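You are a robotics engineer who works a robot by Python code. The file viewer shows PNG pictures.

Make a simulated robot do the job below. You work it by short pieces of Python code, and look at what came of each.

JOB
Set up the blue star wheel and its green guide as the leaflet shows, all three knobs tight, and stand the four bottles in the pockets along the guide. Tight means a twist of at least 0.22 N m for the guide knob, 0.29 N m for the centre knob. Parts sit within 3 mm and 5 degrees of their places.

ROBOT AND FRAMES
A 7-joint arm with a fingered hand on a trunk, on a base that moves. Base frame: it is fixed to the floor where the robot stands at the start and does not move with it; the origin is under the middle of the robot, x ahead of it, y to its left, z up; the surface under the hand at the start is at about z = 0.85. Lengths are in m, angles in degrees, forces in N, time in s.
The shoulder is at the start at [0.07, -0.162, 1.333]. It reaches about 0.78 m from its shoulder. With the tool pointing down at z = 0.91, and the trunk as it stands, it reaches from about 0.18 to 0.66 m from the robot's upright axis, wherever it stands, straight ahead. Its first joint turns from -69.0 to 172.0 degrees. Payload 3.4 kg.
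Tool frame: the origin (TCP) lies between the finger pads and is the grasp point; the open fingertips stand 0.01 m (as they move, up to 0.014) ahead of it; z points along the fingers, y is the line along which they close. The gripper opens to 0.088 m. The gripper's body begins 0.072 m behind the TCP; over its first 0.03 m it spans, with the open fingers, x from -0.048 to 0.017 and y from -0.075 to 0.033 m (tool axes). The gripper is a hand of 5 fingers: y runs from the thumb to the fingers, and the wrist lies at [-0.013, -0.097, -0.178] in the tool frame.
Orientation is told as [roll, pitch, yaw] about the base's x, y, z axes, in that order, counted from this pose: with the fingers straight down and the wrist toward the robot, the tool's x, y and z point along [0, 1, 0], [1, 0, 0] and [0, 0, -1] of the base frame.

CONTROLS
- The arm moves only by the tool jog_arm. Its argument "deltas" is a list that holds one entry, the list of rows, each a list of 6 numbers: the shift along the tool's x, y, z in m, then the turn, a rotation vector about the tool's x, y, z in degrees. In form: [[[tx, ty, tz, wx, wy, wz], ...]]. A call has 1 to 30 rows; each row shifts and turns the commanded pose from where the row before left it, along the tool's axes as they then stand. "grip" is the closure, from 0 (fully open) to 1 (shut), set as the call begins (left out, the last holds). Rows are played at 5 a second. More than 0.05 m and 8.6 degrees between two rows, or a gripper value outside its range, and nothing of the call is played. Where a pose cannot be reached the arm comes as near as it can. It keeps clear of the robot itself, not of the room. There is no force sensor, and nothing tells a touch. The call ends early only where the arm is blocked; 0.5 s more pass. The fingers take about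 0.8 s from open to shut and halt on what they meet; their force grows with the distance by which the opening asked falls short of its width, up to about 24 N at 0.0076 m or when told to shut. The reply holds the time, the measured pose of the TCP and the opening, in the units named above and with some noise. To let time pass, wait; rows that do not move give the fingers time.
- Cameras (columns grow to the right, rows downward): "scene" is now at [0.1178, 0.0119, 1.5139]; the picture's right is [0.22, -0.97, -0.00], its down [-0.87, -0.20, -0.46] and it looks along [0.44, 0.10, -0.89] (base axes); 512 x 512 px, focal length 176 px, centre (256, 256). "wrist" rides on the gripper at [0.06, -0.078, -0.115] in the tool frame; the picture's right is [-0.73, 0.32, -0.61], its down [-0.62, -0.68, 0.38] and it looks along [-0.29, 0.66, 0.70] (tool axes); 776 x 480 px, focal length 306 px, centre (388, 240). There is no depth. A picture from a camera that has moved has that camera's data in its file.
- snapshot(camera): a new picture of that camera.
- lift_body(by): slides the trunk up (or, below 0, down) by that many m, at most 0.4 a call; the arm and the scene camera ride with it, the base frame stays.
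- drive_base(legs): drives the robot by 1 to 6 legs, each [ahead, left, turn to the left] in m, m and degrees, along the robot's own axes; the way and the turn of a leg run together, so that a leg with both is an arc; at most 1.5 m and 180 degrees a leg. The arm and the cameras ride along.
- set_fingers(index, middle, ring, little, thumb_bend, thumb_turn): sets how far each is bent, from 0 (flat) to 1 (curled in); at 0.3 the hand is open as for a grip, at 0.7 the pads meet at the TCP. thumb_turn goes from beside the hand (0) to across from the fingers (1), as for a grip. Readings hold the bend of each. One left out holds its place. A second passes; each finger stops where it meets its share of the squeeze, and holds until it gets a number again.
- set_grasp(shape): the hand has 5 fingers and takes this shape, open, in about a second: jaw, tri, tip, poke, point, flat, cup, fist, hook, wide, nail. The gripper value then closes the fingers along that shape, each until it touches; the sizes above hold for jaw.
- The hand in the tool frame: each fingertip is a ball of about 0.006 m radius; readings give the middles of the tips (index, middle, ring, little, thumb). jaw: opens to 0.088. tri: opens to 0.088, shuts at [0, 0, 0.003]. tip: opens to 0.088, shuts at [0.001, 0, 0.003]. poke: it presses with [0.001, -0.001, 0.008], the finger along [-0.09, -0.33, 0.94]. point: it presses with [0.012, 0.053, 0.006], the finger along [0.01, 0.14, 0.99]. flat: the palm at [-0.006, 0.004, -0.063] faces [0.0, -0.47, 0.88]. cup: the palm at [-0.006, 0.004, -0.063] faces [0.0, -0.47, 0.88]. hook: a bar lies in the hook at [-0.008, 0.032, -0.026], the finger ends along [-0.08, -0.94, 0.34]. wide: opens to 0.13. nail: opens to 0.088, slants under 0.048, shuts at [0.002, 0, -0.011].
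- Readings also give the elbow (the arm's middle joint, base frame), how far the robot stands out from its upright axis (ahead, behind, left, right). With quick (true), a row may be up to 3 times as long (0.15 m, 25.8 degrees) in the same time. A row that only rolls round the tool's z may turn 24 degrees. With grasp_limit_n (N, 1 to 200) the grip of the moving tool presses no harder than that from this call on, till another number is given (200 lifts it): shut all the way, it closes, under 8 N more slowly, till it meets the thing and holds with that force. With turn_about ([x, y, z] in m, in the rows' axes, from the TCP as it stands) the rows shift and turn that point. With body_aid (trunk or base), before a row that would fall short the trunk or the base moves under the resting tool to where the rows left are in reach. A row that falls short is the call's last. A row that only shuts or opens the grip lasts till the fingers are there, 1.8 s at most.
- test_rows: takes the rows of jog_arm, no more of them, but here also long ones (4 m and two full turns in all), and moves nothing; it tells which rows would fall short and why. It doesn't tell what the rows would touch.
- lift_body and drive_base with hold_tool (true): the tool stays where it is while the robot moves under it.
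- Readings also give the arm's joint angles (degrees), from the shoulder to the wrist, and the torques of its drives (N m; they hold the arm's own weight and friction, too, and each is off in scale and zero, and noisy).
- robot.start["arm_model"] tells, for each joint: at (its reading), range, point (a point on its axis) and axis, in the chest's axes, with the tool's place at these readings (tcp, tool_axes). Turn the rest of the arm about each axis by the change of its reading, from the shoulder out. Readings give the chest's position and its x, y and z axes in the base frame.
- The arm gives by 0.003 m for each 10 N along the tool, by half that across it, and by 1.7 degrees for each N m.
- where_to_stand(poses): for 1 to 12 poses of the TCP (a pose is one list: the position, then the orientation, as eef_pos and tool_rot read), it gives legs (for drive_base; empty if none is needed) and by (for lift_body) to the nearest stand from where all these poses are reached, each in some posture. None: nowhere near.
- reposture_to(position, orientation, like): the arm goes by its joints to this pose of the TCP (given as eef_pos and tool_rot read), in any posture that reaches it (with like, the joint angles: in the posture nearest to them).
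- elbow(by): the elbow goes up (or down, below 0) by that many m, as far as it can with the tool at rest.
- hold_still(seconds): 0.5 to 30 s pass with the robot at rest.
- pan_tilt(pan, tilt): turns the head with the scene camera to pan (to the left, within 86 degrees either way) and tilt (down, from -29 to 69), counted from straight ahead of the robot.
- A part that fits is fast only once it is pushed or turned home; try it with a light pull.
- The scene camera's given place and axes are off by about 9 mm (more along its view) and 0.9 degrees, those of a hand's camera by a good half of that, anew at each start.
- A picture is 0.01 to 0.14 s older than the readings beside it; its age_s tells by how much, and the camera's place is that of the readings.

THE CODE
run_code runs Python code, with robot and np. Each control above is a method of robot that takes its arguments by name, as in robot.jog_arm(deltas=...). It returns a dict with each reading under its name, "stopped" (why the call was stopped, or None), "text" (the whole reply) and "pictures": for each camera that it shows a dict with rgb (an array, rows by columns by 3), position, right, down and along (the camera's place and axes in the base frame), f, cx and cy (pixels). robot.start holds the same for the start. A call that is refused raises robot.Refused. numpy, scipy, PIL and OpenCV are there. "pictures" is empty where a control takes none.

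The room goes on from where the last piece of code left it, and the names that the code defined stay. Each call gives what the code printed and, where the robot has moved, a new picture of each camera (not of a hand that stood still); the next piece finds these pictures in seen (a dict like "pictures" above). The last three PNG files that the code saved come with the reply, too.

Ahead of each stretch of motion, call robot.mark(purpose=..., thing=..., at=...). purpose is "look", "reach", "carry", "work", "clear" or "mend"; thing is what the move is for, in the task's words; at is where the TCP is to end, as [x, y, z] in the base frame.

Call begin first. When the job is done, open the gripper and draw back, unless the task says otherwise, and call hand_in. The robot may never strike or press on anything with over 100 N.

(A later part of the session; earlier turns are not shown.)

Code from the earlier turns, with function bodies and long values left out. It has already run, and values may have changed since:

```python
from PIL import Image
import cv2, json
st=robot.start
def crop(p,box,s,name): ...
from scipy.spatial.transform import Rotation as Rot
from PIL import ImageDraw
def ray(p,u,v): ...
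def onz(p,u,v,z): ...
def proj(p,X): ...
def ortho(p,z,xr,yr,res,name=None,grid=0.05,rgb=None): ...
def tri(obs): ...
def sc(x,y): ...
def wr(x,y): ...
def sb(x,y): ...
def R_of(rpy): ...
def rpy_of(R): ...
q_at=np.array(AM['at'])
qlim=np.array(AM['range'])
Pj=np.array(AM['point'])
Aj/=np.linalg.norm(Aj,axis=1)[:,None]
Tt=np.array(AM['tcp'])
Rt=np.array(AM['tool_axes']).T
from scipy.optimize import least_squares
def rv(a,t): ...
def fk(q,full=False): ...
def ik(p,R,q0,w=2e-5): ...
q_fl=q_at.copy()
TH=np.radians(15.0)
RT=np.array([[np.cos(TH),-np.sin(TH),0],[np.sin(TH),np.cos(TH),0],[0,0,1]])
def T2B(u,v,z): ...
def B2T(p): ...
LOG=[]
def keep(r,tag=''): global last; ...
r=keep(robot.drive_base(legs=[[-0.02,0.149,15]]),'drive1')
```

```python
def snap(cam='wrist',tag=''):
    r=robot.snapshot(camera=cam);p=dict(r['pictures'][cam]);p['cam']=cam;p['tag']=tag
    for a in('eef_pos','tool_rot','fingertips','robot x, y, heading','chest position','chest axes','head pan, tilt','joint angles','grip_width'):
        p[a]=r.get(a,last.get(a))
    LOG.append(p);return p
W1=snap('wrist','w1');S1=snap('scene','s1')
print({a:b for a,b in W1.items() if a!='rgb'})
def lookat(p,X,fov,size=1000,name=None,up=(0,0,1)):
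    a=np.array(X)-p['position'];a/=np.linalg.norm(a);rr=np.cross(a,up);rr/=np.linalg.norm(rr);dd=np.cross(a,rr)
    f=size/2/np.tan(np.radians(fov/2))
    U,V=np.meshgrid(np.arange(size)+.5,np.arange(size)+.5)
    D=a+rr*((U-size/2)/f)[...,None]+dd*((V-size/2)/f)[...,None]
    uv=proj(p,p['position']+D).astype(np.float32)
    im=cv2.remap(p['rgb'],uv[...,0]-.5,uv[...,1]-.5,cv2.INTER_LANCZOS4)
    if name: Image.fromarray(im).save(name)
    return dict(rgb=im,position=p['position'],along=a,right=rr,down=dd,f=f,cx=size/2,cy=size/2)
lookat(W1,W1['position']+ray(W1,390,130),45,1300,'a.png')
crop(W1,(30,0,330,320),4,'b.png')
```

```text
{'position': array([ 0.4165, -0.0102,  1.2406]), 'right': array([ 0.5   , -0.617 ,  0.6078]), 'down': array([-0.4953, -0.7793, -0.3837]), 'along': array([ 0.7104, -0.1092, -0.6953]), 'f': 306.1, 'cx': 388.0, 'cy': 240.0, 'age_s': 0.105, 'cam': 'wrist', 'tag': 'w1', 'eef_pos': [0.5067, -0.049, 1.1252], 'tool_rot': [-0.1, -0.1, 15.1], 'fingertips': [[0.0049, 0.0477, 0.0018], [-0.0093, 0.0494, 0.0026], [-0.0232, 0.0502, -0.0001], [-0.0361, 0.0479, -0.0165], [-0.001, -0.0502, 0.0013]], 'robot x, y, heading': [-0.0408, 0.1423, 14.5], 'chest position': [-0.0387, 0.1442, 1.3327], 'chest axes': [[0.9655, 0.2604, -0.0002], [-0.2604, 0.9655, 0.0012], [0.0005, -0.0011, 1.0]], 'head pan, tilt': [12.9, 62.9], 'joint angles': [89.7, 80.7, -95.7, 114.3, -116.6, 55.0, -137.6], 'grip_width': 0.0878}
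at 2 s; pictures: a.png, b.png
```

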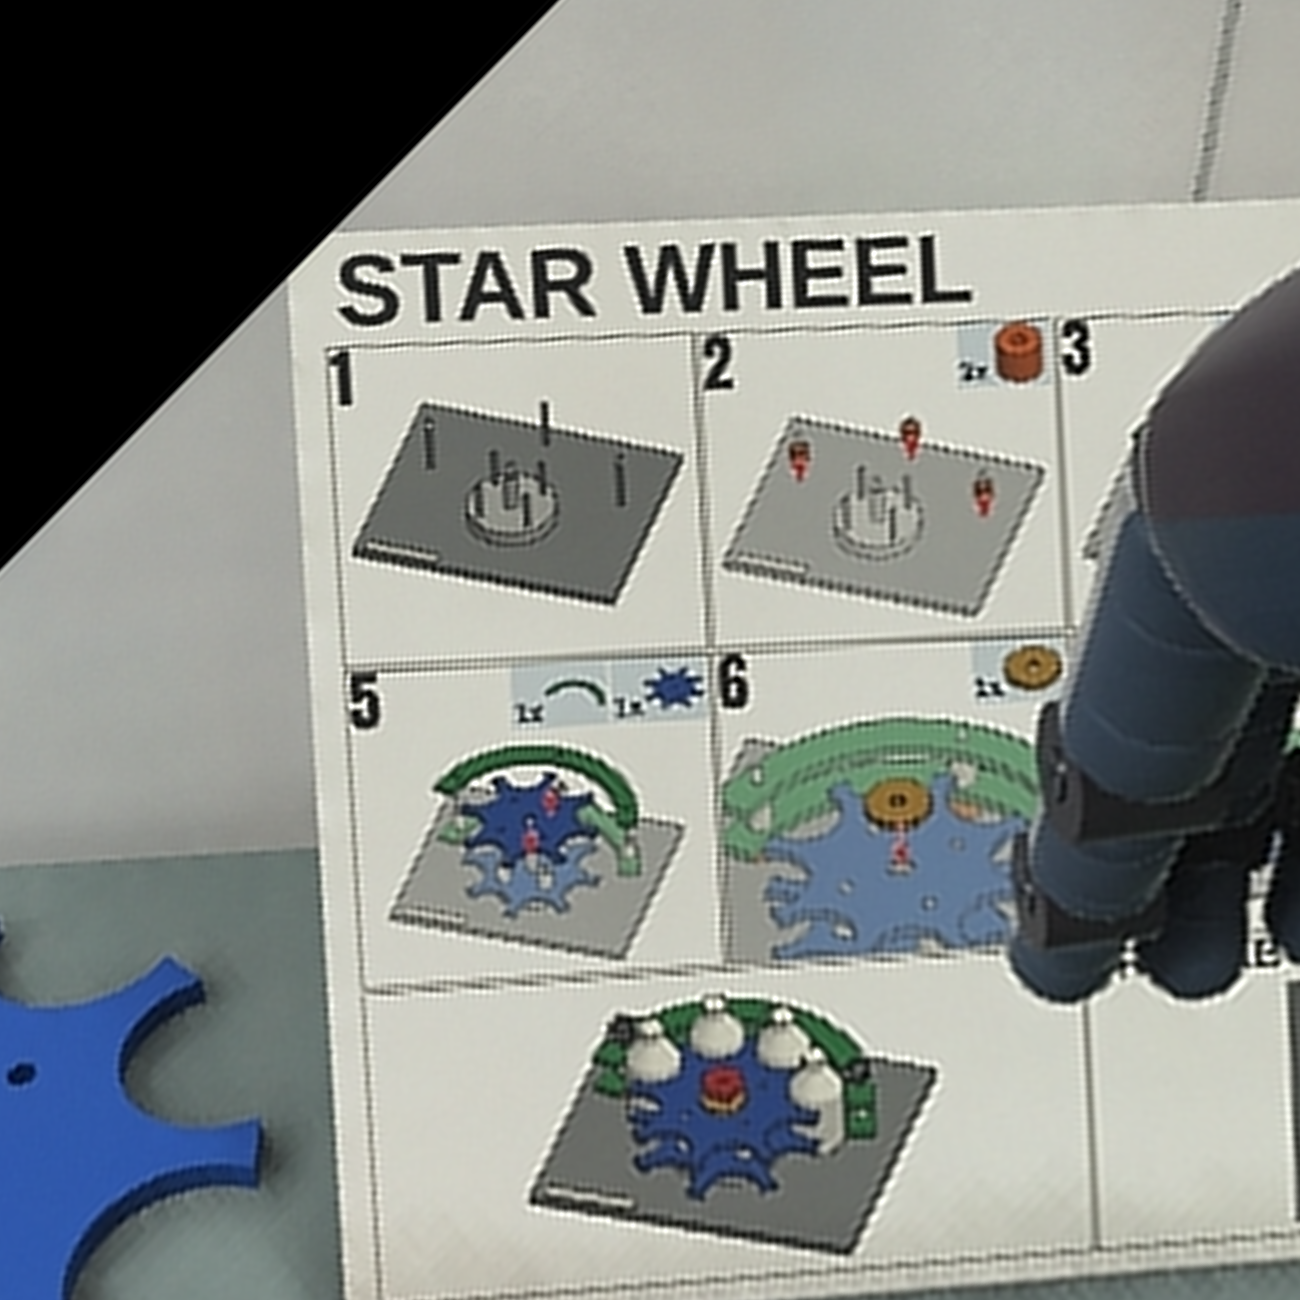

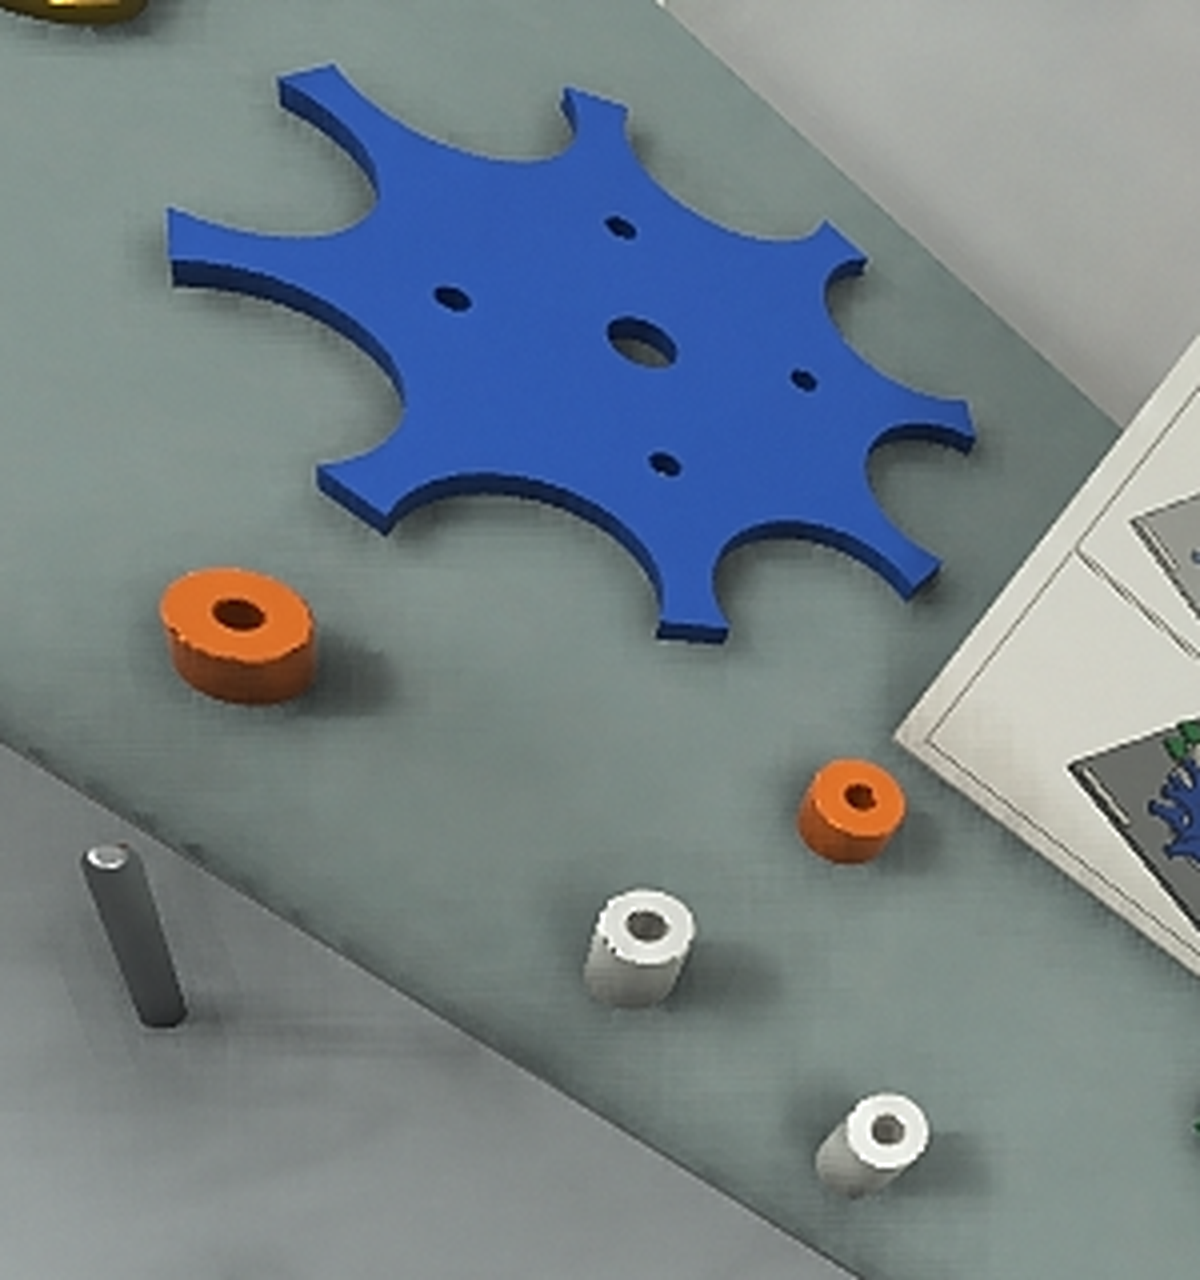

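```python
np.set_printoptions(suppress=True,linewidth=200)
for i in range(5):
    r=robot.hold_still(seconds=0.5);q=robot.snapshot(camera='wrist');p=q['pictures']['wrist']
    print(r['eef_pos'],r['tool_rot'],p['position'],p['along'],p['right'],r['joint torques'],r['robot x, y, heading'],r['joint angles'])
print(q.keys())
```

```text
[0.5071, -0.0494, 1.1261] [0.0, -0.1, 15.1] [ 0.4169 -0.0114  1.2401] [ 0.7087 -0.1078 -0.6972] [ 0.5014 -0.6183  0.6053] [6.46, -0.13, 5.48, 0.4, -0.24, -0.32, 0.01] [-0.0408, 0.1424, 14.5] [89.7, 80.7, -95.7, 114.3, -116.6, 55.0, -137.6]
[0.5073, -0.0497, 1.126] [0.0, -0.1, 15.0] [ 0.417  -0.0117  1.2401] [ 0.7087 -0.1077 -0.6973] [ 0.5014 -0.6185  0.6051] [6.29, 0.12, 5.4, 0.55, -0.27, -0.31, 0.03] [-0.0408, 0.1424, 14.5] [89.7, 80.7, -95.7, 114.3, -116.5, 55.0, -137.6]
[0.5072, -0.0497, 1.126] [0.0, -0.1, 15.1] [ 0.417  -0.0118  1.2401] [ 0.7087 -0.1076 -0.6973] [ 0.5015 -0.6185  0.6051] [6.25, 0.33, 5.47, 0.45, -0.27, -0.33, 0.02] [-0.0408, 0.1424, 14.5] [89.7, 80.7, -95.7, 114.3, -116.5, 55.0, -137.6]
[0.5072, -0.0497, 1.126] [0.0, -0.1, 15.1] [ 0.417  -0.0118  1.2401] [ 0.7086 -0.1076 -0.6973] [ 0.5015 -0.6185  0.6051] [6.29, 0.21, 5.44, 0.38, -0.27, -0.33, 0.02] [-0.0408, 0.1424, 14.5] [89.7, 80.7, -95.7, 114.3, -116.5, 55.0, -137.6]
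[0.5072, -0.0497, 1.126] [0.0, -0.1, 15.1] [ 0.417  -0.0118  1.2401] [ 0.7087 -0.1076 -0.6973] [ 0.5015 -0.6185  0.6051] [6.26, 0.14, 5.44, 0.41, -0.26, -0.32, 0.01] [-0.0408, 0.1424, 14.5] [89.7, 80.7, -95.7, 114.3, -116.5, 55.0, -137.6]
dict_keys(['stopped', 'text', 'taken', 'pictures'])
at 4 s; pictures: scene, wrist
```

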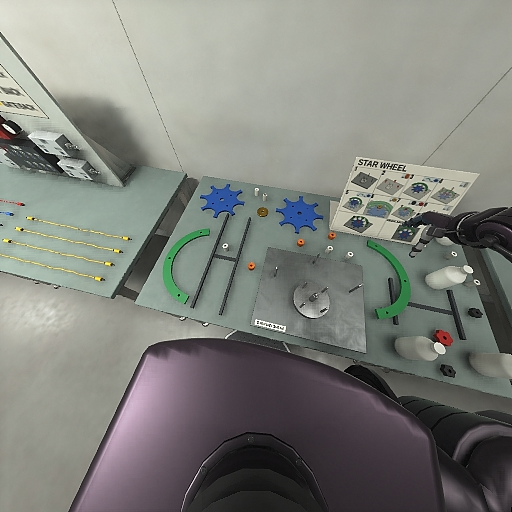

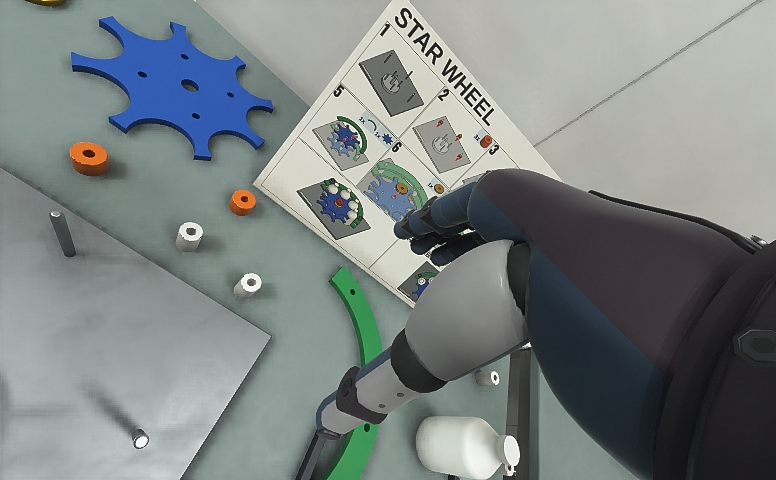

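```python
last=r
W1=snap('wrist','w1b');S1=snap('scene','s1b')
def chest(r=None):
    r=r or last
    return np.array(r['chest position']),np.array(r['chest axes']).T
def ikw(p,R,q0=None,c=None):
    cp,cR=c or chest()
    return ik(cR.T@(np.array(p)-cp),cR.T@R,np.array(last['joint angles']) if q0 is None else q0)
def fkw(q,c=None):
    cp,cR=c or chest();p,R,ps,ax=fk(q,True);return cp+cR@p,cR@R,cp+ps@cR.T
for nm,uv in dict(o2=(89,153),o3=(244,199),w4=(191,232),w5=(252,283),wheel=(190,85)).items():
    print(nm,B2T(onz(W1,*uv,0.87)).round(3))
tgt=T2B(0.545,0.068,1.0)
q1,e,a=ikw(tgt,R_of([0,0,45]),np.array([60,25,-105,85,30,-40,70.]));print(q1.round(),e,a,fkw(q1)[2][3])
q0=np.array(last['joint angles'])
for s in np.linspace(0,1,11):
    p,R,ps=fkw(q0+(q1-q0)*s);print(B2T(p).round(3),B2T(p+R@[0.06,-0.078,-0.115]).round(3),rpy_of(R).round())
```

```text
o2 [0.567 0.069 0.87 ]
o3 [ 0.637 -0.064  0.87 ]
w4 [ 0.56  -0.052  0.87 ]
w5 [ 0.551 -0.138  0.87 ]
wheel [0.727 0.087 0.87 ]
[  80.   39. -108.   96.   51.  -38.   48.] 4.93159034895048e-06 0.0014479171291981428 [ 0.35884799 -0.09386805  1.28237967]
[ 0.477 -0.176  1.126] [ 0.399 -0.117  1.241] [ 0.  0. 15.]
[ 0.481 -0.092  1.128] [ 0.427 -0.084  1.269] [28. 10.  5.]
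[ 0.491 -0.025  1.151] [ 0.462 -0.075  1.29 ] [53. 28. -2.]
[0.512 0.019 1.18 ] [ 0.499 -0.083  1.291] [80. 52. -0.]
[0.543 0.041 1.201] [ 0.528 -0.095  1.265] [135.  74.  34.]
[0.577 0.046 1.202] [ 0.538 -0.099  1.219] [-129.   64.  110.]
[0.605 0.043 1.181] [ 0.527 -0.087  1.168] [-98.  38. 118.]
[0.618 0.039 1.14 ] [ 0.501 -0.056  1.129] [-76.  13. 111.]
[0.611 0.042 1.09 ] [ 0.471 -0.012  1.109] [-51.  -4.  94.]
[0.586 0.051 1.041] [0.451 0.036 1.108] [-24.  -9.  70.]
[0.545 0.068 1.   ] [0.447 0.081 1.115] [-0. -0. 45.]
at 4 s; pictures: none, as the robot has not moved
```

```python
robot.mark(purpose='reach',thing='orange spacer',at=list(T2B(0.565,0.068,0.86)))
r=keep(robot.reposture_to(position=list(tgt),orientation=[0,0,45],like=list(q1)),'flip');print(r['text'])
r=keep(robot.set_grasp(shape='tri'));print(r['text'])
W2=snap('wrist','w2');S2=snap('scene','s2')
```

```text
time_s: 8.7
eef_pos: [0.5096, 0.2058, 0.9991]
tool_rot: [-0.2, 0.0, 45.0]
grip_width: 0.0878
shape: jaw
bend: [0.3, 0.3, 0.3, 0.3, 0.3, 0.97]
fingertips: [[0.0049, 0.0477, 0.0018], [-0.0093, 0.0494, 0.0026], [-0.0232, 0.0502, -0.0001], [-0.0361, 0.0479, -0.0165], [-0.001, -0.0502, 0.0013]]
joint angles: [78.1, 39.5, -103.9, 95.7, 50.4, -40.0, 46.1]
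joint torques: [11.17, 0.48, 5.5, 1.15, -0.28, 0.34, 0.06]
elbow: [0.3547, -0.0968, 1.2738]
trunk travel left (down, up): [-0.819, 0.121]
robot x, y, heading: [-0.0408, 0.1424, 14.5]
stands out: [0.614, 0.261, 0.261, 0.409]
chest position: [-0.0373, 0.1446, 1.3334]
chest axes: [[0.9655, 0.2603, -0.0009], [-0.2603, 0.9655, 0.0015], [0.0013, -0.0012, 1.0]]
head pan, tilt: [12.9, 62.9]
time_s: 9.6
eef_pos: [0.5093, 0.2062, 0.9995]
tool_rot: [-0.2, 0.0, 45.0]
grip_width: 0.0866
shape: tri
bend: [0.31, 0.3, 0.93, 0.92, 0.3, 0.97]
fingertips: [[0.007, 0.0484, 0.0017], [-0.0078, 0.0503, 0.0029], [-0.0204, -0.0064, -0.0445], [-0.0306, -0.0067, -0.0458], [-0.001, -0.0502, 0.0013]]
joint angles: [78.1, 39.5, -103.9, 95.8, 50.4, -40.1, 46.1]
joint torques: [10.94, 0.89, 5.18, 0.95, -0.2, 0.41, 0.01]
elbow: [0.3547, -0.0968, 1.2738]
trunk travel left (down, up): [-0.819, 0.121]
robot x, y, heading: [-0.0408, 0.1424, 14.5]
stands out: [0.608, 0.261, 0.261, 0.409]
chest position: [-0.0373, 0.1446, 1.3334]
chest axes: [[0.9655, 0.2603, -0.0009], [-0.2603, 0.9655, 0.0015], [0.0013, -0.0012, 1.0]]
head pan, tilt: [12.9, 62.9]
at 10 s; pictures: scene, wrist
```

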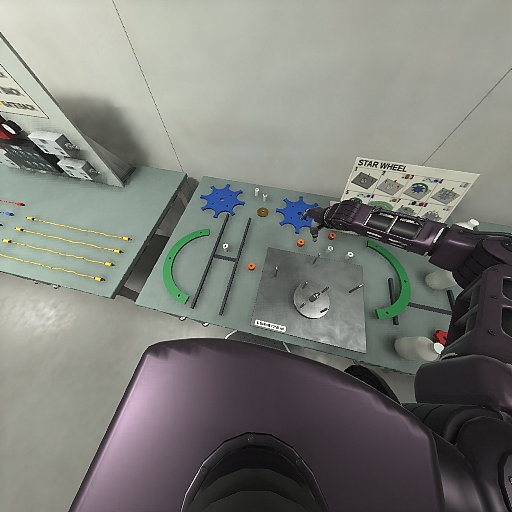

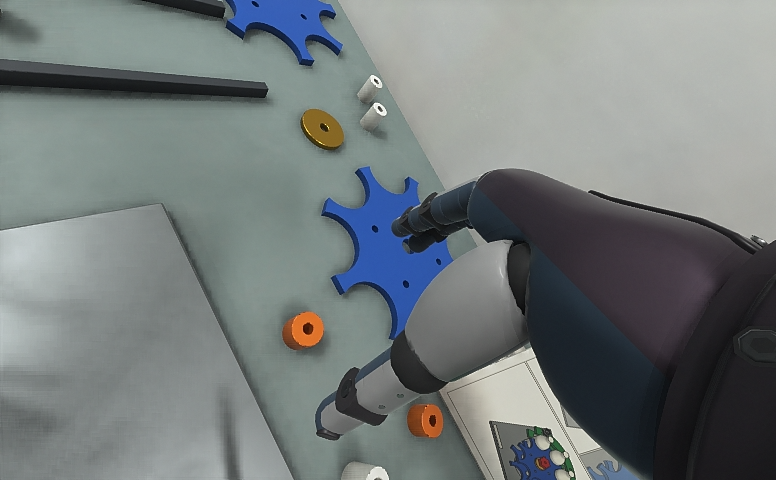

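```python
from scipy.ndimage import map_coordinates,gaussian_filter1d
def samp(p,uv):
    im=p.setdefault('f32',p['rgb'].astype(np.float32))
    return cv2.remap(im,(uv[...,0]-.5).astype(np.float32),(uv[...,1]-.5).astype(np.float32),cv2.INTER_CUBIC)
def circ_pts(c,r,n=60,R=np.eye(3),a=None):
    a=np.linspace(0,2*np.pi,n,endpoint=False) if a is None else a
    return np.asarray(c)+r*(np.cos(a)[:,None]*R[:,0]+np.sin(a)[:,None]*R[:,1])
def fitcirc(p,c,r,w=0.002,fixr=False,R=np.eye(3),n=72,it=3,mask=None):
    c=np.array(c,float);a=np.linspace(0,2*np.pi,n,endpoint=False)
    D=np.cos(a)[:,None]*R[:,0]+np.sin(a)[:,None]*R[:,1]
    for k in range(it):
        ww=w*(1,0.6,0.45,0.45,0.45)[k]
        s=np.linspace(-ww,ww,41)
        uv=proj(p,c+D[:,None,:]*(r+s)[None,:,None])
        pr=samp(p,uv)
        g=np.linalg.norm(gaussian_filter1d(pr,1.5,axis=1,order=1,mode='nearest'),axis=2)
        j=g.argmax(1);gm=g.max(1);ok=(j>1)&(j<39)&(gm>0.25*np.median(gm))
        ok&=(uv[:,20,0]>1)&(uv[:,20,0]<2*p['cx']-1)&(uv[:,20,1]>1)&(uv[:,20,1]<2*p['cy']-1)
        if mask is not None: ok&=mask(uv[:,20])
        P=np.c_[np.cos(a),np.sin(a)]*(r+s[j])[:,None]
        P=P[ok]
        sc_=np.linalg.norm(c-p['position'])/p['f']*0.4
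        sol=least_squares(lambda x:np.linalg.norm(P-x[:2],axis=1)-(r if fixr else x[2]),[0,0,r],loss='cauchy',f_scale=sc_,x_scale=1e-3)
        c=c+R[:,0]*sol.x[0]+R[:,1]*sol.x[1]
        if not fixr:r=sol.x[2]
    return c,r,np.median(np.abs(sol.fun)),ok.mean()
def tiles(items,name,s=6,h=22,cols=6):
    T=[]
    for p,uvc,curves,lab in items:
        x0,y0=int(uvc[0]-h),int(uvc[1]-h)
        I=Image.fromarray(p['rgb']).crop((x0,y0,x0+2*h,y0+2*h)).resize((2*h*s,2*h*s),Image.BICUBIC);d=ImageDraw.Draw(I)
        for cv in curves:
            for u,v in (np.atleast_2d(cv)-[x0,y0])*s: d.ellipse([u-1,v-1,u+1,v+1],fill=(255,0,255))
        d.text((2,2),lab,fill=(255,255,0));T.append(I)
    cols=min(cols,len(T));w=2*h*s;M=Image.new('RGB',(w*cols,w*((len(T)+cols-1)//cols)))
    for i,I in enumerate(T):M.paste(I,(w*(i%cols),w*(i//cols)))
    M.save(name)
OBS=[] # (picture, landmark, u, v, sigma)
def addcirc(lst,name='a.png',h=22,s=6):
    it=[]
    for p,nm,uv,z,r,w in lst:
        c,rr,e,fr=fitcirc(p,onz(p,*uv,z),r,w)
        u=proj(p,c);OBS[:]=[o for o in OBS if not(o[0] is p and o[1]==nm)]
        OBS.append((p,nm,u[0],u[1],0.4));it.append((p,u,[proj(p,circ_pts(c,rr,30))],p['tag']+' '+nm))
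        print(p['tag'],nm,u.round(1),B2T(c).round(4),round(rr*1000,2),round(e*1000,2),round(fr,2))
    tiles(it,name,h=h,s=s)
W0=LOG[1];S0=LOG[0];print(W0['cam'])
addcirc([(W1,'o2',(89,153),0.87,0.014,0.003),(W1,'o3',(243,199),0.87,0.014,0.003),(W1,'w4',(191,231),0.89,0.01,0.003),(W1,'w5',(251,282),0.89,0.01,0.003),
(W1,'whA_c',(190,85),0.86,0.01,0.003),(W1,'whA_1',(143,74),0.86,0.005,0.003),(W1,'whA_2',(196,116),0.86,0.005,0.003),(W1,'whA_3',(231,95),0.86,0.005,0.003),
(W1,'gR1',(353,292),0.86,0.005,0.003),(W1,'gR2',(367,428),0.87,0.005,0.003),(W1,'w7',(494,379),0.89,0.01,0.003),
(W0,'gR1',(174,117),0.86,0.005,0.003),(W0,'gR2',(201,240),0.87,0.005,0.003),(W0,'w7',(391,278),0.89,0.01,0.003),
(W2,'o2',(308,328),0.87,0.014,0.003),(W2,'o3',(432,421),0.87,0.014,0.003),(W2,'whA_1',(375,229),0.86,0.005,0.003),(W2,'whA_2',(406,284),0.86,0.005,0.003),(W2,'whA_3',(438,261),0.86,0.005,0.003),
(W2,'wash',(324,128),0.858,0.005,0.003),(W2,'w2',(376,81),0.89,0.01,0.003),(W2,'w3',(380,109),0.89,0.01,0.003)],h=20,s=5)
```

```text
wrist
w1b o2 [ 88.8 153.5] [0.5666 0.0687 0.87  ] 13.76 0.21 1.0
w1b o3 [244.4 199.2] [ 0.6367 -0.0649  0.87  ] 14.05 0.21 1.0
w1b w4 [191.3 231.4] [ 0.5519 -0.055   0.89  ] 10.73 0.17 1.0
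w1b w5 [251.5 282.3] [ 0.5431 -0.1362  0.89  ] 10.8 0.15 1.0
w1b whA_c [190.1  85.6] [0.7357 0.092  0.86  ] 10.45 0.13 1.0
w1b whA_1 [142.5  74.6] [0.6978 0.1274 0.86  ] 4.53 0.13 1.0
w1b whA_2 [195.9 116.1] [0.7004 0.0545 0.86  ] 4.57 0.12 1.0
w1b whA_3 [230.6  94.9] [0.7735 0.0564 0.86  ] 4.55 0.2 1.0
w1b gR1 [352.6 292. ] [ 0.6297 -0.2605  0.86  ] 4.48 0.13 1.0
w1b gR2 [367.  427.6] [ 0.4822 -0.3546  0.87  ] 4.56 0.12 1.0
w1b w7 [493.8 377.8] [ 0.6444 -0.5531  0.89  ] 8.18 0.54 0.97
start gR1 [174.1 117.2] [ 0.6304 -0.2598  0.86  ] 4.39 0.19 1.0
start gR2 [201.3 239.9] [ 0.4834 -0.3555  0.87  ] 4.54 0.1 1.0
start w7 [391.3 278.4] [ 0.5328 -0.608   0.89  ] 10.91 0.26 1.0
w2 o2 [308.1 328.8] [0.567  0.0668 0.87  ] 14.03 0.15 1.0
w2 o3 [432.7 420.7] [ 0.6385 -0.0696  0.87  ] 14.2 0.26 1.0
w2 whA_1 [375.1 229. ] [0.7002 0.1276 0.86  ] 4.6 0.11 1.0
w2 whA_2 [406.  284.2] [0.7028 0.0535 0.86  ] 4.63 0.1 1.0
w2 whA_3 [438.7 261.8] [0.7773 0.0555 0.86  ] 4.67 0.14 1.0
w2 wash [324.1 127.6] [0.7058 0.2692 0.858 ] 5.64 0.33 1.0
w2 w2 [376.4  81.4] [0.8092 0.3199 0.89  ] 10.86 0.34 1.0
w2 w3 [380.2 109.2] [0.7844 0.2729 0.89  ] 10.81 0.38 1.0
at 10 s; pictures: a.png
```

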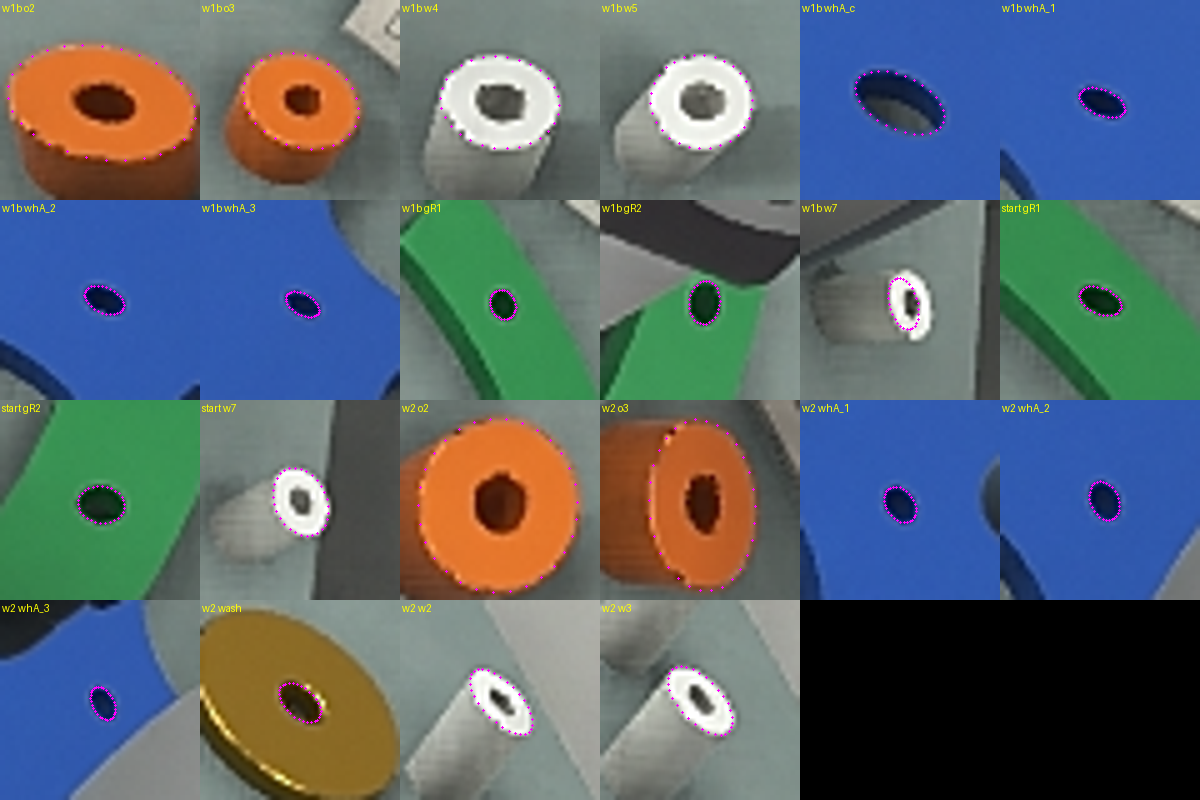

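```python
OBS[:]=[o for o in OBS if o[1]!='w7']
def tcp_of(p): return np.array(p['eef_pos']),R_of(p['tool_rot'])
def sph(p,c,r,n=30):
    a=c-p['position'];a/=np.linalg.norm(a);e1=np.cross(a,[0,0,1.]);e1/=np.linalg.norm(e1);e2=np.cross(a,e1)
    return proj(p,circ_pts(c,r,n,np.c_[e1,e2,a]))
it=[]
for p in(W1,W2):
    t,R=tcp_of(p)
    print(R.T@(p['position']-t),R.T@p['right'],R.T@p['down'],R.T@p['along'])
    for i in(0,4):
        c=t+R@p['fingertips'][i];it.append((p,proj(p,c),[sph(p,t+R@f,0.006) for f in np.array(p['fingertips'])],str(i)))
tiles(it,'a.png',s=8,h=40,cols=2)
def gridtiles(lst,name,h=12,s=10,cols=5):
    T=[]
    for p,uv,lab in lst:
        x0,y0=int(uv[0]-h),int(uv[1]-h)
        I=Image.fromarray(p['rgb']).crop((x0,y0,x0+2*h,y0+2*h)).resize((2*h*s,2*h*s),Image.BICUBIC);d=ImageDraw.Draw(I)
        u,v=(np.array(uv)-[x0,y0])*s;d.line([u-4,v,u+4,v],fill=(255,0,0));d.line([u,v-4,u,v+4],fill=(255,0,0))
        d.text((2,2),lab+' %.1f %.1f'%tuple(uv),fill=(255,255,0));T.append(I)
    cols=min(cols,len(T));w=2*h*s;M=Image.new('RGB',(w*cols,w*((len(T)+cols-1)//cols)))
    for i,I in enumerate(T):M.paste(I,(w*(i%cols),w*(i//cols)))
    M.save(name)
gridtiles([(W0,(41.5,145),'plFR'),(W1,(271,337),'plFR'),(W2,(161,204),'plFL'),(W1,(57,214),'sM'),(W1,(141,440),'sR'),(W1,(254,185),'lfL'),(W2,(440,391),'lfL'),(W0,(328,177.5),'lfR'),(W1,(70,254),'sMb')],'b.png')
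```

```text
[ 0.06008892 -0.07701325 -0.11423459] [-0.72778783  0.32411809 -0.60453523] [-0.62220946 -0.68270701  0.38310904] [-0.2885044   0.65498215  0.69844422]
[ 0.06012306 -0.07693322 -0.11621058] [-0.72676233  0.32371348 -0.60586682] [-0.62353303 -0.68087312  0.38417888] [-0.28812031  0.65697291  0.69660997]
at 10 s; pictures: a.png, b.png
```

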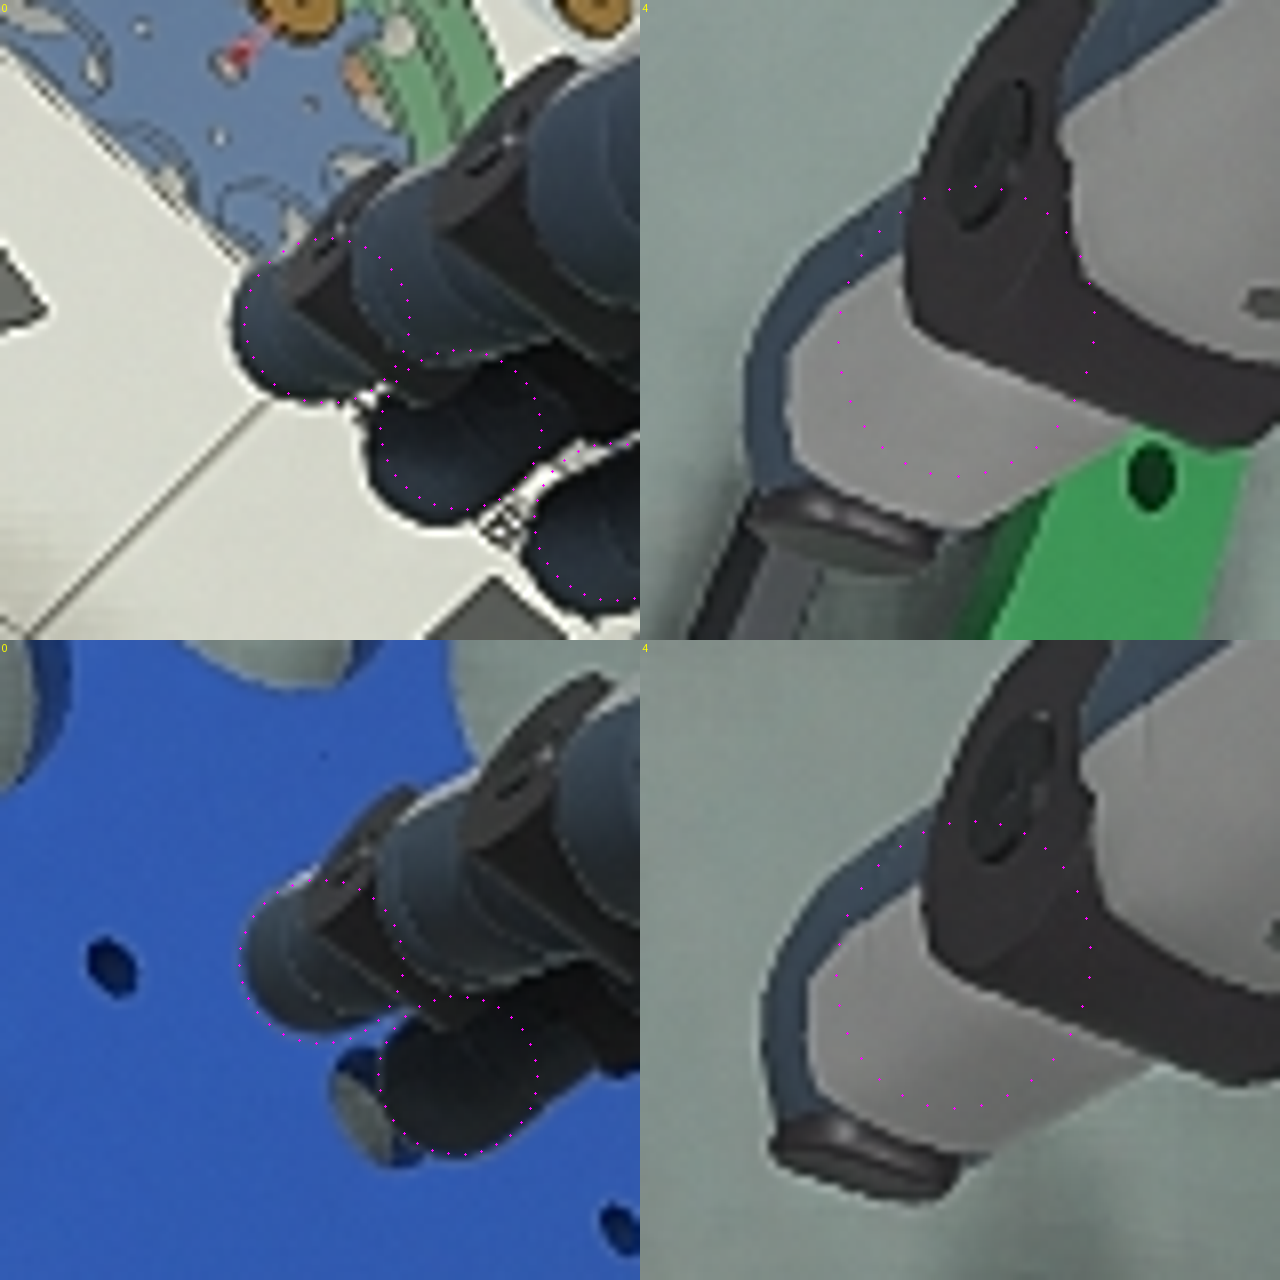

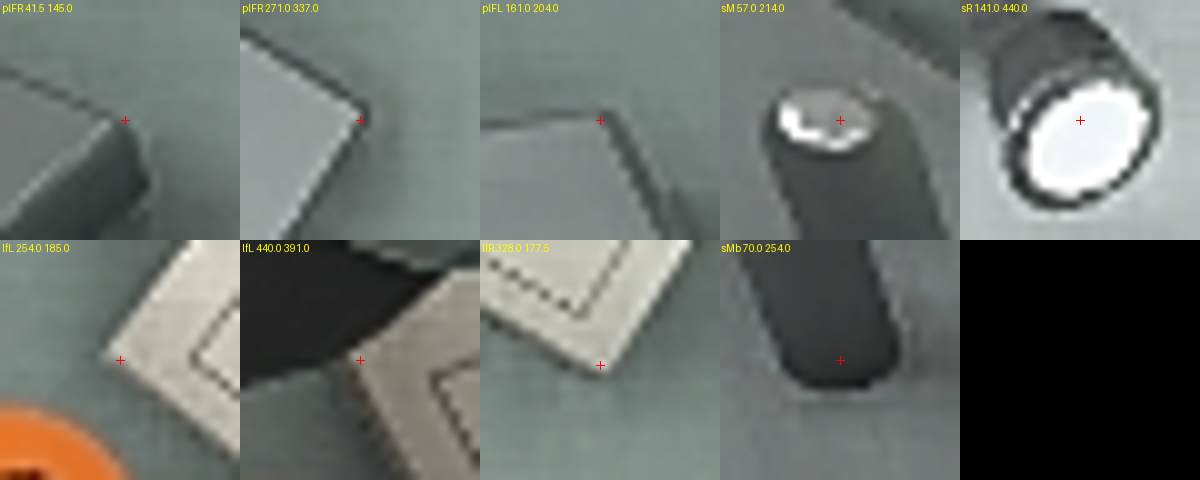

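```python
def addpt(p,nm,u,v,s=0.6):
    OBS[:]=[o for o in OBS if not(o[0] is p and o[1]==nm)];OBS.append((p,nm,u,v,s))
addpt(W0,'plFR',40.6,144.8,0.8);addpt(W1,'plFR',271.3,336.3,0.8);addpt(W1,'lfLi',261.2,184.8);addpt(W2,'lfLi',447.2,392.2)
addpt(W1,'sM',55.8,213.8);addpt(W1,'sR',141.6,441.8);addpt(W2,'plFL',161.2,203.6)
MOUNT={'wrist':np.zeros(6),'scene':np.zeros(6)}
LM={}
def camR(p): return np.c_[p['right0'],p['down0'],p['along0']]
def orth(R):
    u,s,vt=np.linalg.svd(R);return u@vt
def prep(p):
    if 'pos0' not in p:
        p['pos0']=p['position'].copy();p['R0']=orth(np.c_[p['right'],p['down'],p['along']]);p['d']=np.zeros(6)
def campose(p,m,d):
    R=p['R0']@Rot.from_rotvec(m[3:]).as_matrix();t=p['pos0']+p['R0']@m[:3]
    # per-picture noise, about the TCP for the wrist camera
    piv=np.array(p['eef_pos']) if p['cam']=='wrist' else t
    Rd=Rot.from_rotvec(d[3:]).as_matrix()
    return piv+Rd@(t-piv)+d[:3],Rd@R
def applycal(p):
    prep(p);t,R=campose(p,MOUNT[p['cam']],p['d'])
    p['position']=t;p['right'],p['down'],p['along']=R.T;return p
SIGP,SIGR=0.0005,np.radians(0.08)
PRI=[] # extra priors: functions of LM dict -> residual array
def BA(verbose=True,zpri={}):
    pics=[];[pics.append(o[0]) for o in OBS if not any(o[0] is q for q in pics)]
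    for p in pics:prep(p)
    names=sorted({o[1] for o in OBS});cnt={n:sum(o[1]==n for o in OBS) for n in names}
    names=[n for n in names if cnt[n]>1]
    ob=[o for o in OBS if o[1] in names]
    for n in names:
        if n not in LM: LM[n]=tri([(o[0],o[2],o[3]) for o in ob if o[1]==n])[0]
    pi=np.array([next(i for i,q in enumerate(pics) if q is o[0]) for o in ob]);li=np.array([names.index(o[1]) for o in ob])
    uv=np.array([o[2:4] for o in ob]);sg=np.array([o[4] for o in ob])
    F=np.array([[p['f'],p['cx'],p['cy']] for p in pics])[pi]
    n=len(pics)
    x0=np.r_[MOUNT['wrist'],MOUNT['scene'],np.concatenate([p['d'] for p in pics]),np.concatenate([LM[k] for k in names])]
    def f(x):
        M={'wrist':x[:6],'scene':x[6:12]};D=x[12:12+6*n].reshape(n,6);L=x[12+6*n:].reshape(-1,3)
        cp=[campose(p,M[p['cam']],d) for p,d in zip(pics,D)]
        t=np.array([c[0] for c in cp])[pi];R=np.array([c[1] for c in cp])[pi]
        Xc=np.einsum('ni,nij->nj',L[li]-t,R)
        e=(Xc[:,:2]/Xc[:,2:]*F[:,:1]+F[:,1:]-uv)/sg[:,None]
        Ld=dict(zip(names,L))
        ex=[g(Ld) for g in PRI]
        return np.r_[e.ravel(),x[:3]/0.003,x[3:6]/np.radians(0.35),x[6:9]/0.006,x[9:12]/np.radians(0.6),(D[:,:3]/SIGP).ravel(),(D[:,3:]/SIGR).ravel(),np.concatenate(ex) if ex else []]
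    s=least_squares(f,x0,x_scale=1e-3,loss='soft_l1',f_scale=2.5,max_nfev=30);x=s.x
    MOUNT['wrist']=x[:6];MOUNT['scene']=x[6:12]
    for i,p in enumerate(pics):p['d']=x[12+6*i:18+6*i]
    for k,L in zip(names,x[12+6*n:].reshape(-1,3)):LM[k]=L
    for p in LOG:applycal(p)
    C=np.linalg.inv(s.jac.T@s.jac);sd=np.sqrt(np.diag(C))
    e=s.fun[:2*len(ob)].reshape(-1,2)*sg[:,None]
    for c,o in(('wrist',0),('scene',6)):print(c,(x[o:o+3]*1e3).round(2),np.degrees(x[o+3:o+6]).round(2),'sd',(sd[o:o+3]*1e3).round(2),np.degrees(sd[o+3:o+6]).round(2))
    print('rms px',np.sqrt((e**2).mean()).round(2),'bad',[(o[0]['tag'],o[1],ee.round(1)) for o,ee in zip(ob,e) if np.abs(ee).max()>3*o[4]])
    if verbose:
        for p in pics[-8:]:print(p['tag'],(p['d'][:3]*1e3).round(2),np.degrees(p['d'][3:]).round(2))
        for i,k in enumerate(names):print(k,cnt[k],B2T(LM[k]).round(4),(sd[12+6*n+3*i:15+6*n+3*i]*1e3).round(1))
PRI.append(lambda L:np.array([L['whA_1'][2]-L['whA_2'][2],L['whA_1'][2]-L['whA_3'][2],L['o2'][2]-L['o3'][2]])/0.0002)
BA()
```

```text
wrist [ 0.06  1.12 -0.57] [ 0.33 -0.3  -0.03] sd [2.81 2.57 2.95] [0.3  0.23 0.17]
scene [-0. -0. -0.] [0. 0. 0.] sd [6. 6. 6.] [0.6 0.6 0.6]
rms px 0.1 bad []
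w1b [0.18 0.05 0.13] [ 0.01 -0.02  0.01]
start [-0.16  0.01 -0.03] [0.   0.02 0.01]
w2 [-0.02 -0.06 -0.1 ] [-0.    0.01 -0.  ]
gR1 2 [ 0.6282 -0.2567  0.8623] [4.2 3.2 3.8]
gR2 2 [ 0.4832 -0.3529  0.869 ] [3.9 2.9 3.7]
lfLi 2 [ 0.6734 -0.0626  0.8672] [4.9 3.2 4. ]
o2 2 [0.5621 0.0679 0.8774] [3.8 2.9 3.8]
o3 2 [ 0.6315 -0.0632  0.8774] [4.5 3.  3.8]
plFR 2 [ 0.5147 -0.1916  0.8626] [3.7 2.8 4. ]
whA_1 2 [0.6928 0.128  0.8656] [4.8 3.8 4. ]
whA_2 2 [0.6955 0.0557 0.8656] [4.9 3.5 4. ]
whA_3 2 [0.7679 0.0581 0.8656] [5.6 3.8 4. ]
at 10 s; pictures: none, as the robot has not moved
```

```python
from scipy.spatial.transform import Slerp
CMD=[np.array(tgt),R_of([0,0,45])]
GRIP=[0.0]
def Ry(yaw,roll=0,pitch=0):
    # yaw is counted in the bench frame; roll/pitch are leans about the yawed axes
    return Rot.from_euler('z',yaw+15,degrees=True).as_matrix()@R_of([roll,pitch,0])
def plan(wps,v=0.04,w=7.5,blend=0.04,vend=None,start=None):
    st_=start or CMD
    P=[st_[0]]+[np.array(a[0],float) for a in wps];Rs=[st_[1]]
    for a in wps: Rs.append(a[1] if len(a)>1 and a[1] is not None else Rs[-1])
    # cost of a segment in rows
    seg=[max(np.linalg.norm(P[i+1]-P[i])/(wps[i][2] if len(wps[i])>2 else v),np.degrees(Rot.from_matrix(Rs[i].T@Rs[i+1]).magnitude())/w,1e-3) for i in range(len(wps))]
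    S=np.r_[0,np.cumsum(seg)];sl=Slerp(S,Rot.from_matrix(np.array(Rs)));P=np.array(P)
    T=S[-1];ea=min(1.5,T)   # ease in and out
    n=max(1,int(np.ceil(T+ea)));t=np.linspace(0,n,n*20+1)
    vel=np.minimum(1,np.minimum(t,n-t)/max(ea,1e-6)+0.15);s=np.r_[0,np.cumsum((vel[1:]+vel[:-1])/2)];s=(s/s[-1]*T)[::20][1:]
    out=[]
    for k,si in enumerate(s):
        hw=min(0.6,si,T-si) if blend else 0
        ss=np.clip(np.linspace(si-hw,si+hw,7),0,T)
        out.append((np.array([np.interp(ss,S,P[:,j]).mean() for j in range(3)]),sl(min(si,T)).as_matrix()))
    return out
def torows(poses,start=None):
    p,R=start or CMD;rows=[]
    for q,Q in poses:
        rows.append([float(x) for x in np.r_[R.T@(q-p),np.degrees(Rot.from_matrix(R.T@Q).as_rotvec())]]);p,R=q,Q
    return rows
def brief(r):
    e=np.array(r['eef_pos'])
    print('t',r['time_s'],'stop',r['stopped'],'T',B2T(e).round(4),'err mm',(B2T(e-CMD[0])*1e3).round(1),'rot',r['tool_rot'],'w',r['grip_width'],'q',r['joint angles'],'tq',r['joint torques'])
def play(poses,grip=None,hold=0,quiet=False,**kw):
    poses=list(poses)+[poses[-1] if poses else tuple(CMD)]*hold
    for i in range(0,len(poses),30):
        ch_=poses[i:i+30];a=dict(deltas=[torows(ch_)],**kw)
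        if grip is not None: a['grip']=float(grip);GRIP[0]=grip
        r=robot.jog_arm(**a);global last;last=r
        CMD[0],CMD[1]=ch_[-1][0].copy(),ch_[-1][1].copy()
        if r['stopped'] or np.linalg.norm(np.array(r['eef_pos'])-CMD[0])>0.008:
            print('!!',r['text']);return r
    if not quiet:brief(r)
    return r
def go(wps,grip=None,hold=0,v=0.04,w=7.5,blend=1,quiet=False,**kw): return play(plan(wps,v,w,blend),grip,hold,quiet,**kw)
def test(wps,**kw):
    P=plan(wps,**kw);k=int(np.ceil(len(P)/30));P=P[::-1][::k][::-1]
    print(robot.test_rows(deltas=[torows(P)])['text'])
def wsnap(tag): return applycal(snap('wrist',tag))
robot.mark(purpose='reach',thing='orange spacer',at=list(T2B(0.564,0.068,0.872)))
r=go([(T2B(0.564,0.068,0.925),Ry(30))],grip=0.35);print(r['text'])
W3=wsnap('w3')
```

```text
t 10.8 stop None T [0.565  0.0687 0.9261] err mm [1.  0.7 1.1] rot [-0.1, 0.1, 45.0] w 0.058 q [69.5, 32.7, -104.3, 79.5, 49.0, -30.5, 41.9] tq [11.17, 1.52, 4.94, 1.33, -0.21, 0.34, 0.05]
time_s: 10.8
eef_pos: [0.528, 0.2126, 0.9261]
tool_rot: [-0.1, 0.1, 45.0]
grip_width: 0.058
shape: tri
bend: [0.44, 0.44, 0.95, 0.96, 0.44, 0.99]
fingertips: [[0.0067, 0.0336, 0.0042], [-0.0069, 0.0348, 0.0024], [-0.0209, -0.0058, -0.0463], [-0.0309, -0.0071, -0.0514], [-0.0001, -0.0352, 0.0031]]
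joint angles: [69.5, 32.7, -104.3, 79.5, 49.0, -30.5, 41.9]
joint torques: [11.17, 1.52, 4.94, 1.33, -0.21, 0.34, 0.05]
elbow: [0.3529, -0.0658, 1.2315]
joints allow a turn about the tool's z of: [120.0, -10.0]
trunk travel left (down, up): [-0.819, 0.121]
robot x, y, heading: [-0.0408, 0.1424, 14.5]
stands out: [0.624, 0.261, 0.261, 0.379]
chest position: [-0.0371, 0.1448, 1.3334]
chest axes: [[0.9655, 0.2603, -0.0011], [-0.2603, 0.9655, 0.0014], [0.0014, -0.0011, 1.0]]
head pan, tilt: [12.9, 62.9]
at 11 s; pictures: scene, wrist
```

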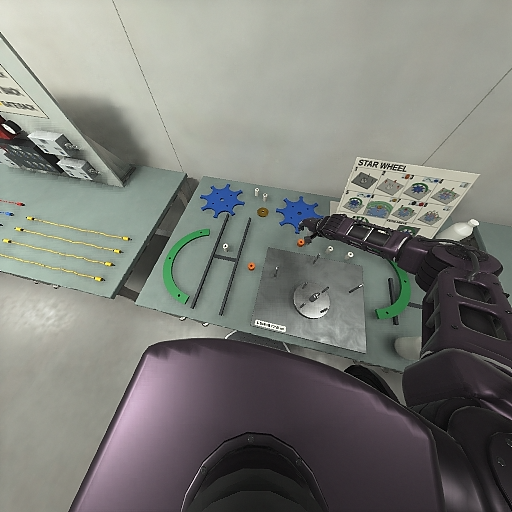

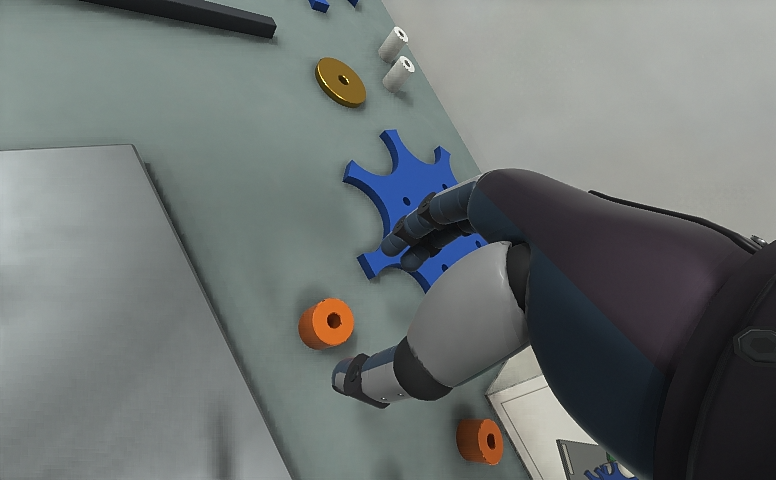

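```python
RAD={'o':0.014,'w':0.0108,'whA_c':0.0105,'whB_c':0.0105,'wh':0.0046,'g':0.0046}
def rad(n):
    for k in sorted(RAD,key=len,reverse=True):
        if n.startswith(k):return RAD[k]
def auto(p,names,name='a.png',w=0.003,**kw):
    addcirc([(p,n,proj(p,LM[n]),LM[n][2],rad(n),w) for n in names],name,**kw)
RAD['wash']=0.0056
for n,z in(('wash',0.862),('w2',0.89),('w3',0.89)):
    o=[o for o in OBS if o[1]==n][0];LM[n]=onz(o[0],o[2],o[3],z)
auto(W3,['o2','o3','whA_1','w2','w3','wash'],h=30,s=4)
gridtiles([(W3,proj(W3,LM['lfLi']),'lfLi'),(W3,(132,144.5),'plFL'),(W2,(161.2,203.6),'plFL'),(W3,(383,252),'idx')],'b.png')
```

```text
w3 o2 [333.9 320.9] [0.5629 0.0675 0.8774] 13.56 0.12 1.0
w3 o3 [491.  441.2] [ 0.6322 -0.0633  0.8774] 13.81 0.14 1.0
w3 whA_1 [406.7 201.4] [0.6934 0.1274 0.8656] 4.53 0.08 1.0
w3 w2 [401.3  34. ] [0.8068 0.3204 0.89  ] 10.94 0.47 0.99
w3 w3 [407.5  63.9] [0.7825 0.2734 0.89  ] 10.9 0.36 1.0
w3 wash [343.   80.2] [0.7004 0.267  0.862 ] 5.48 0.25 1.0
at 11 s; pictures: a.png, b.png
```

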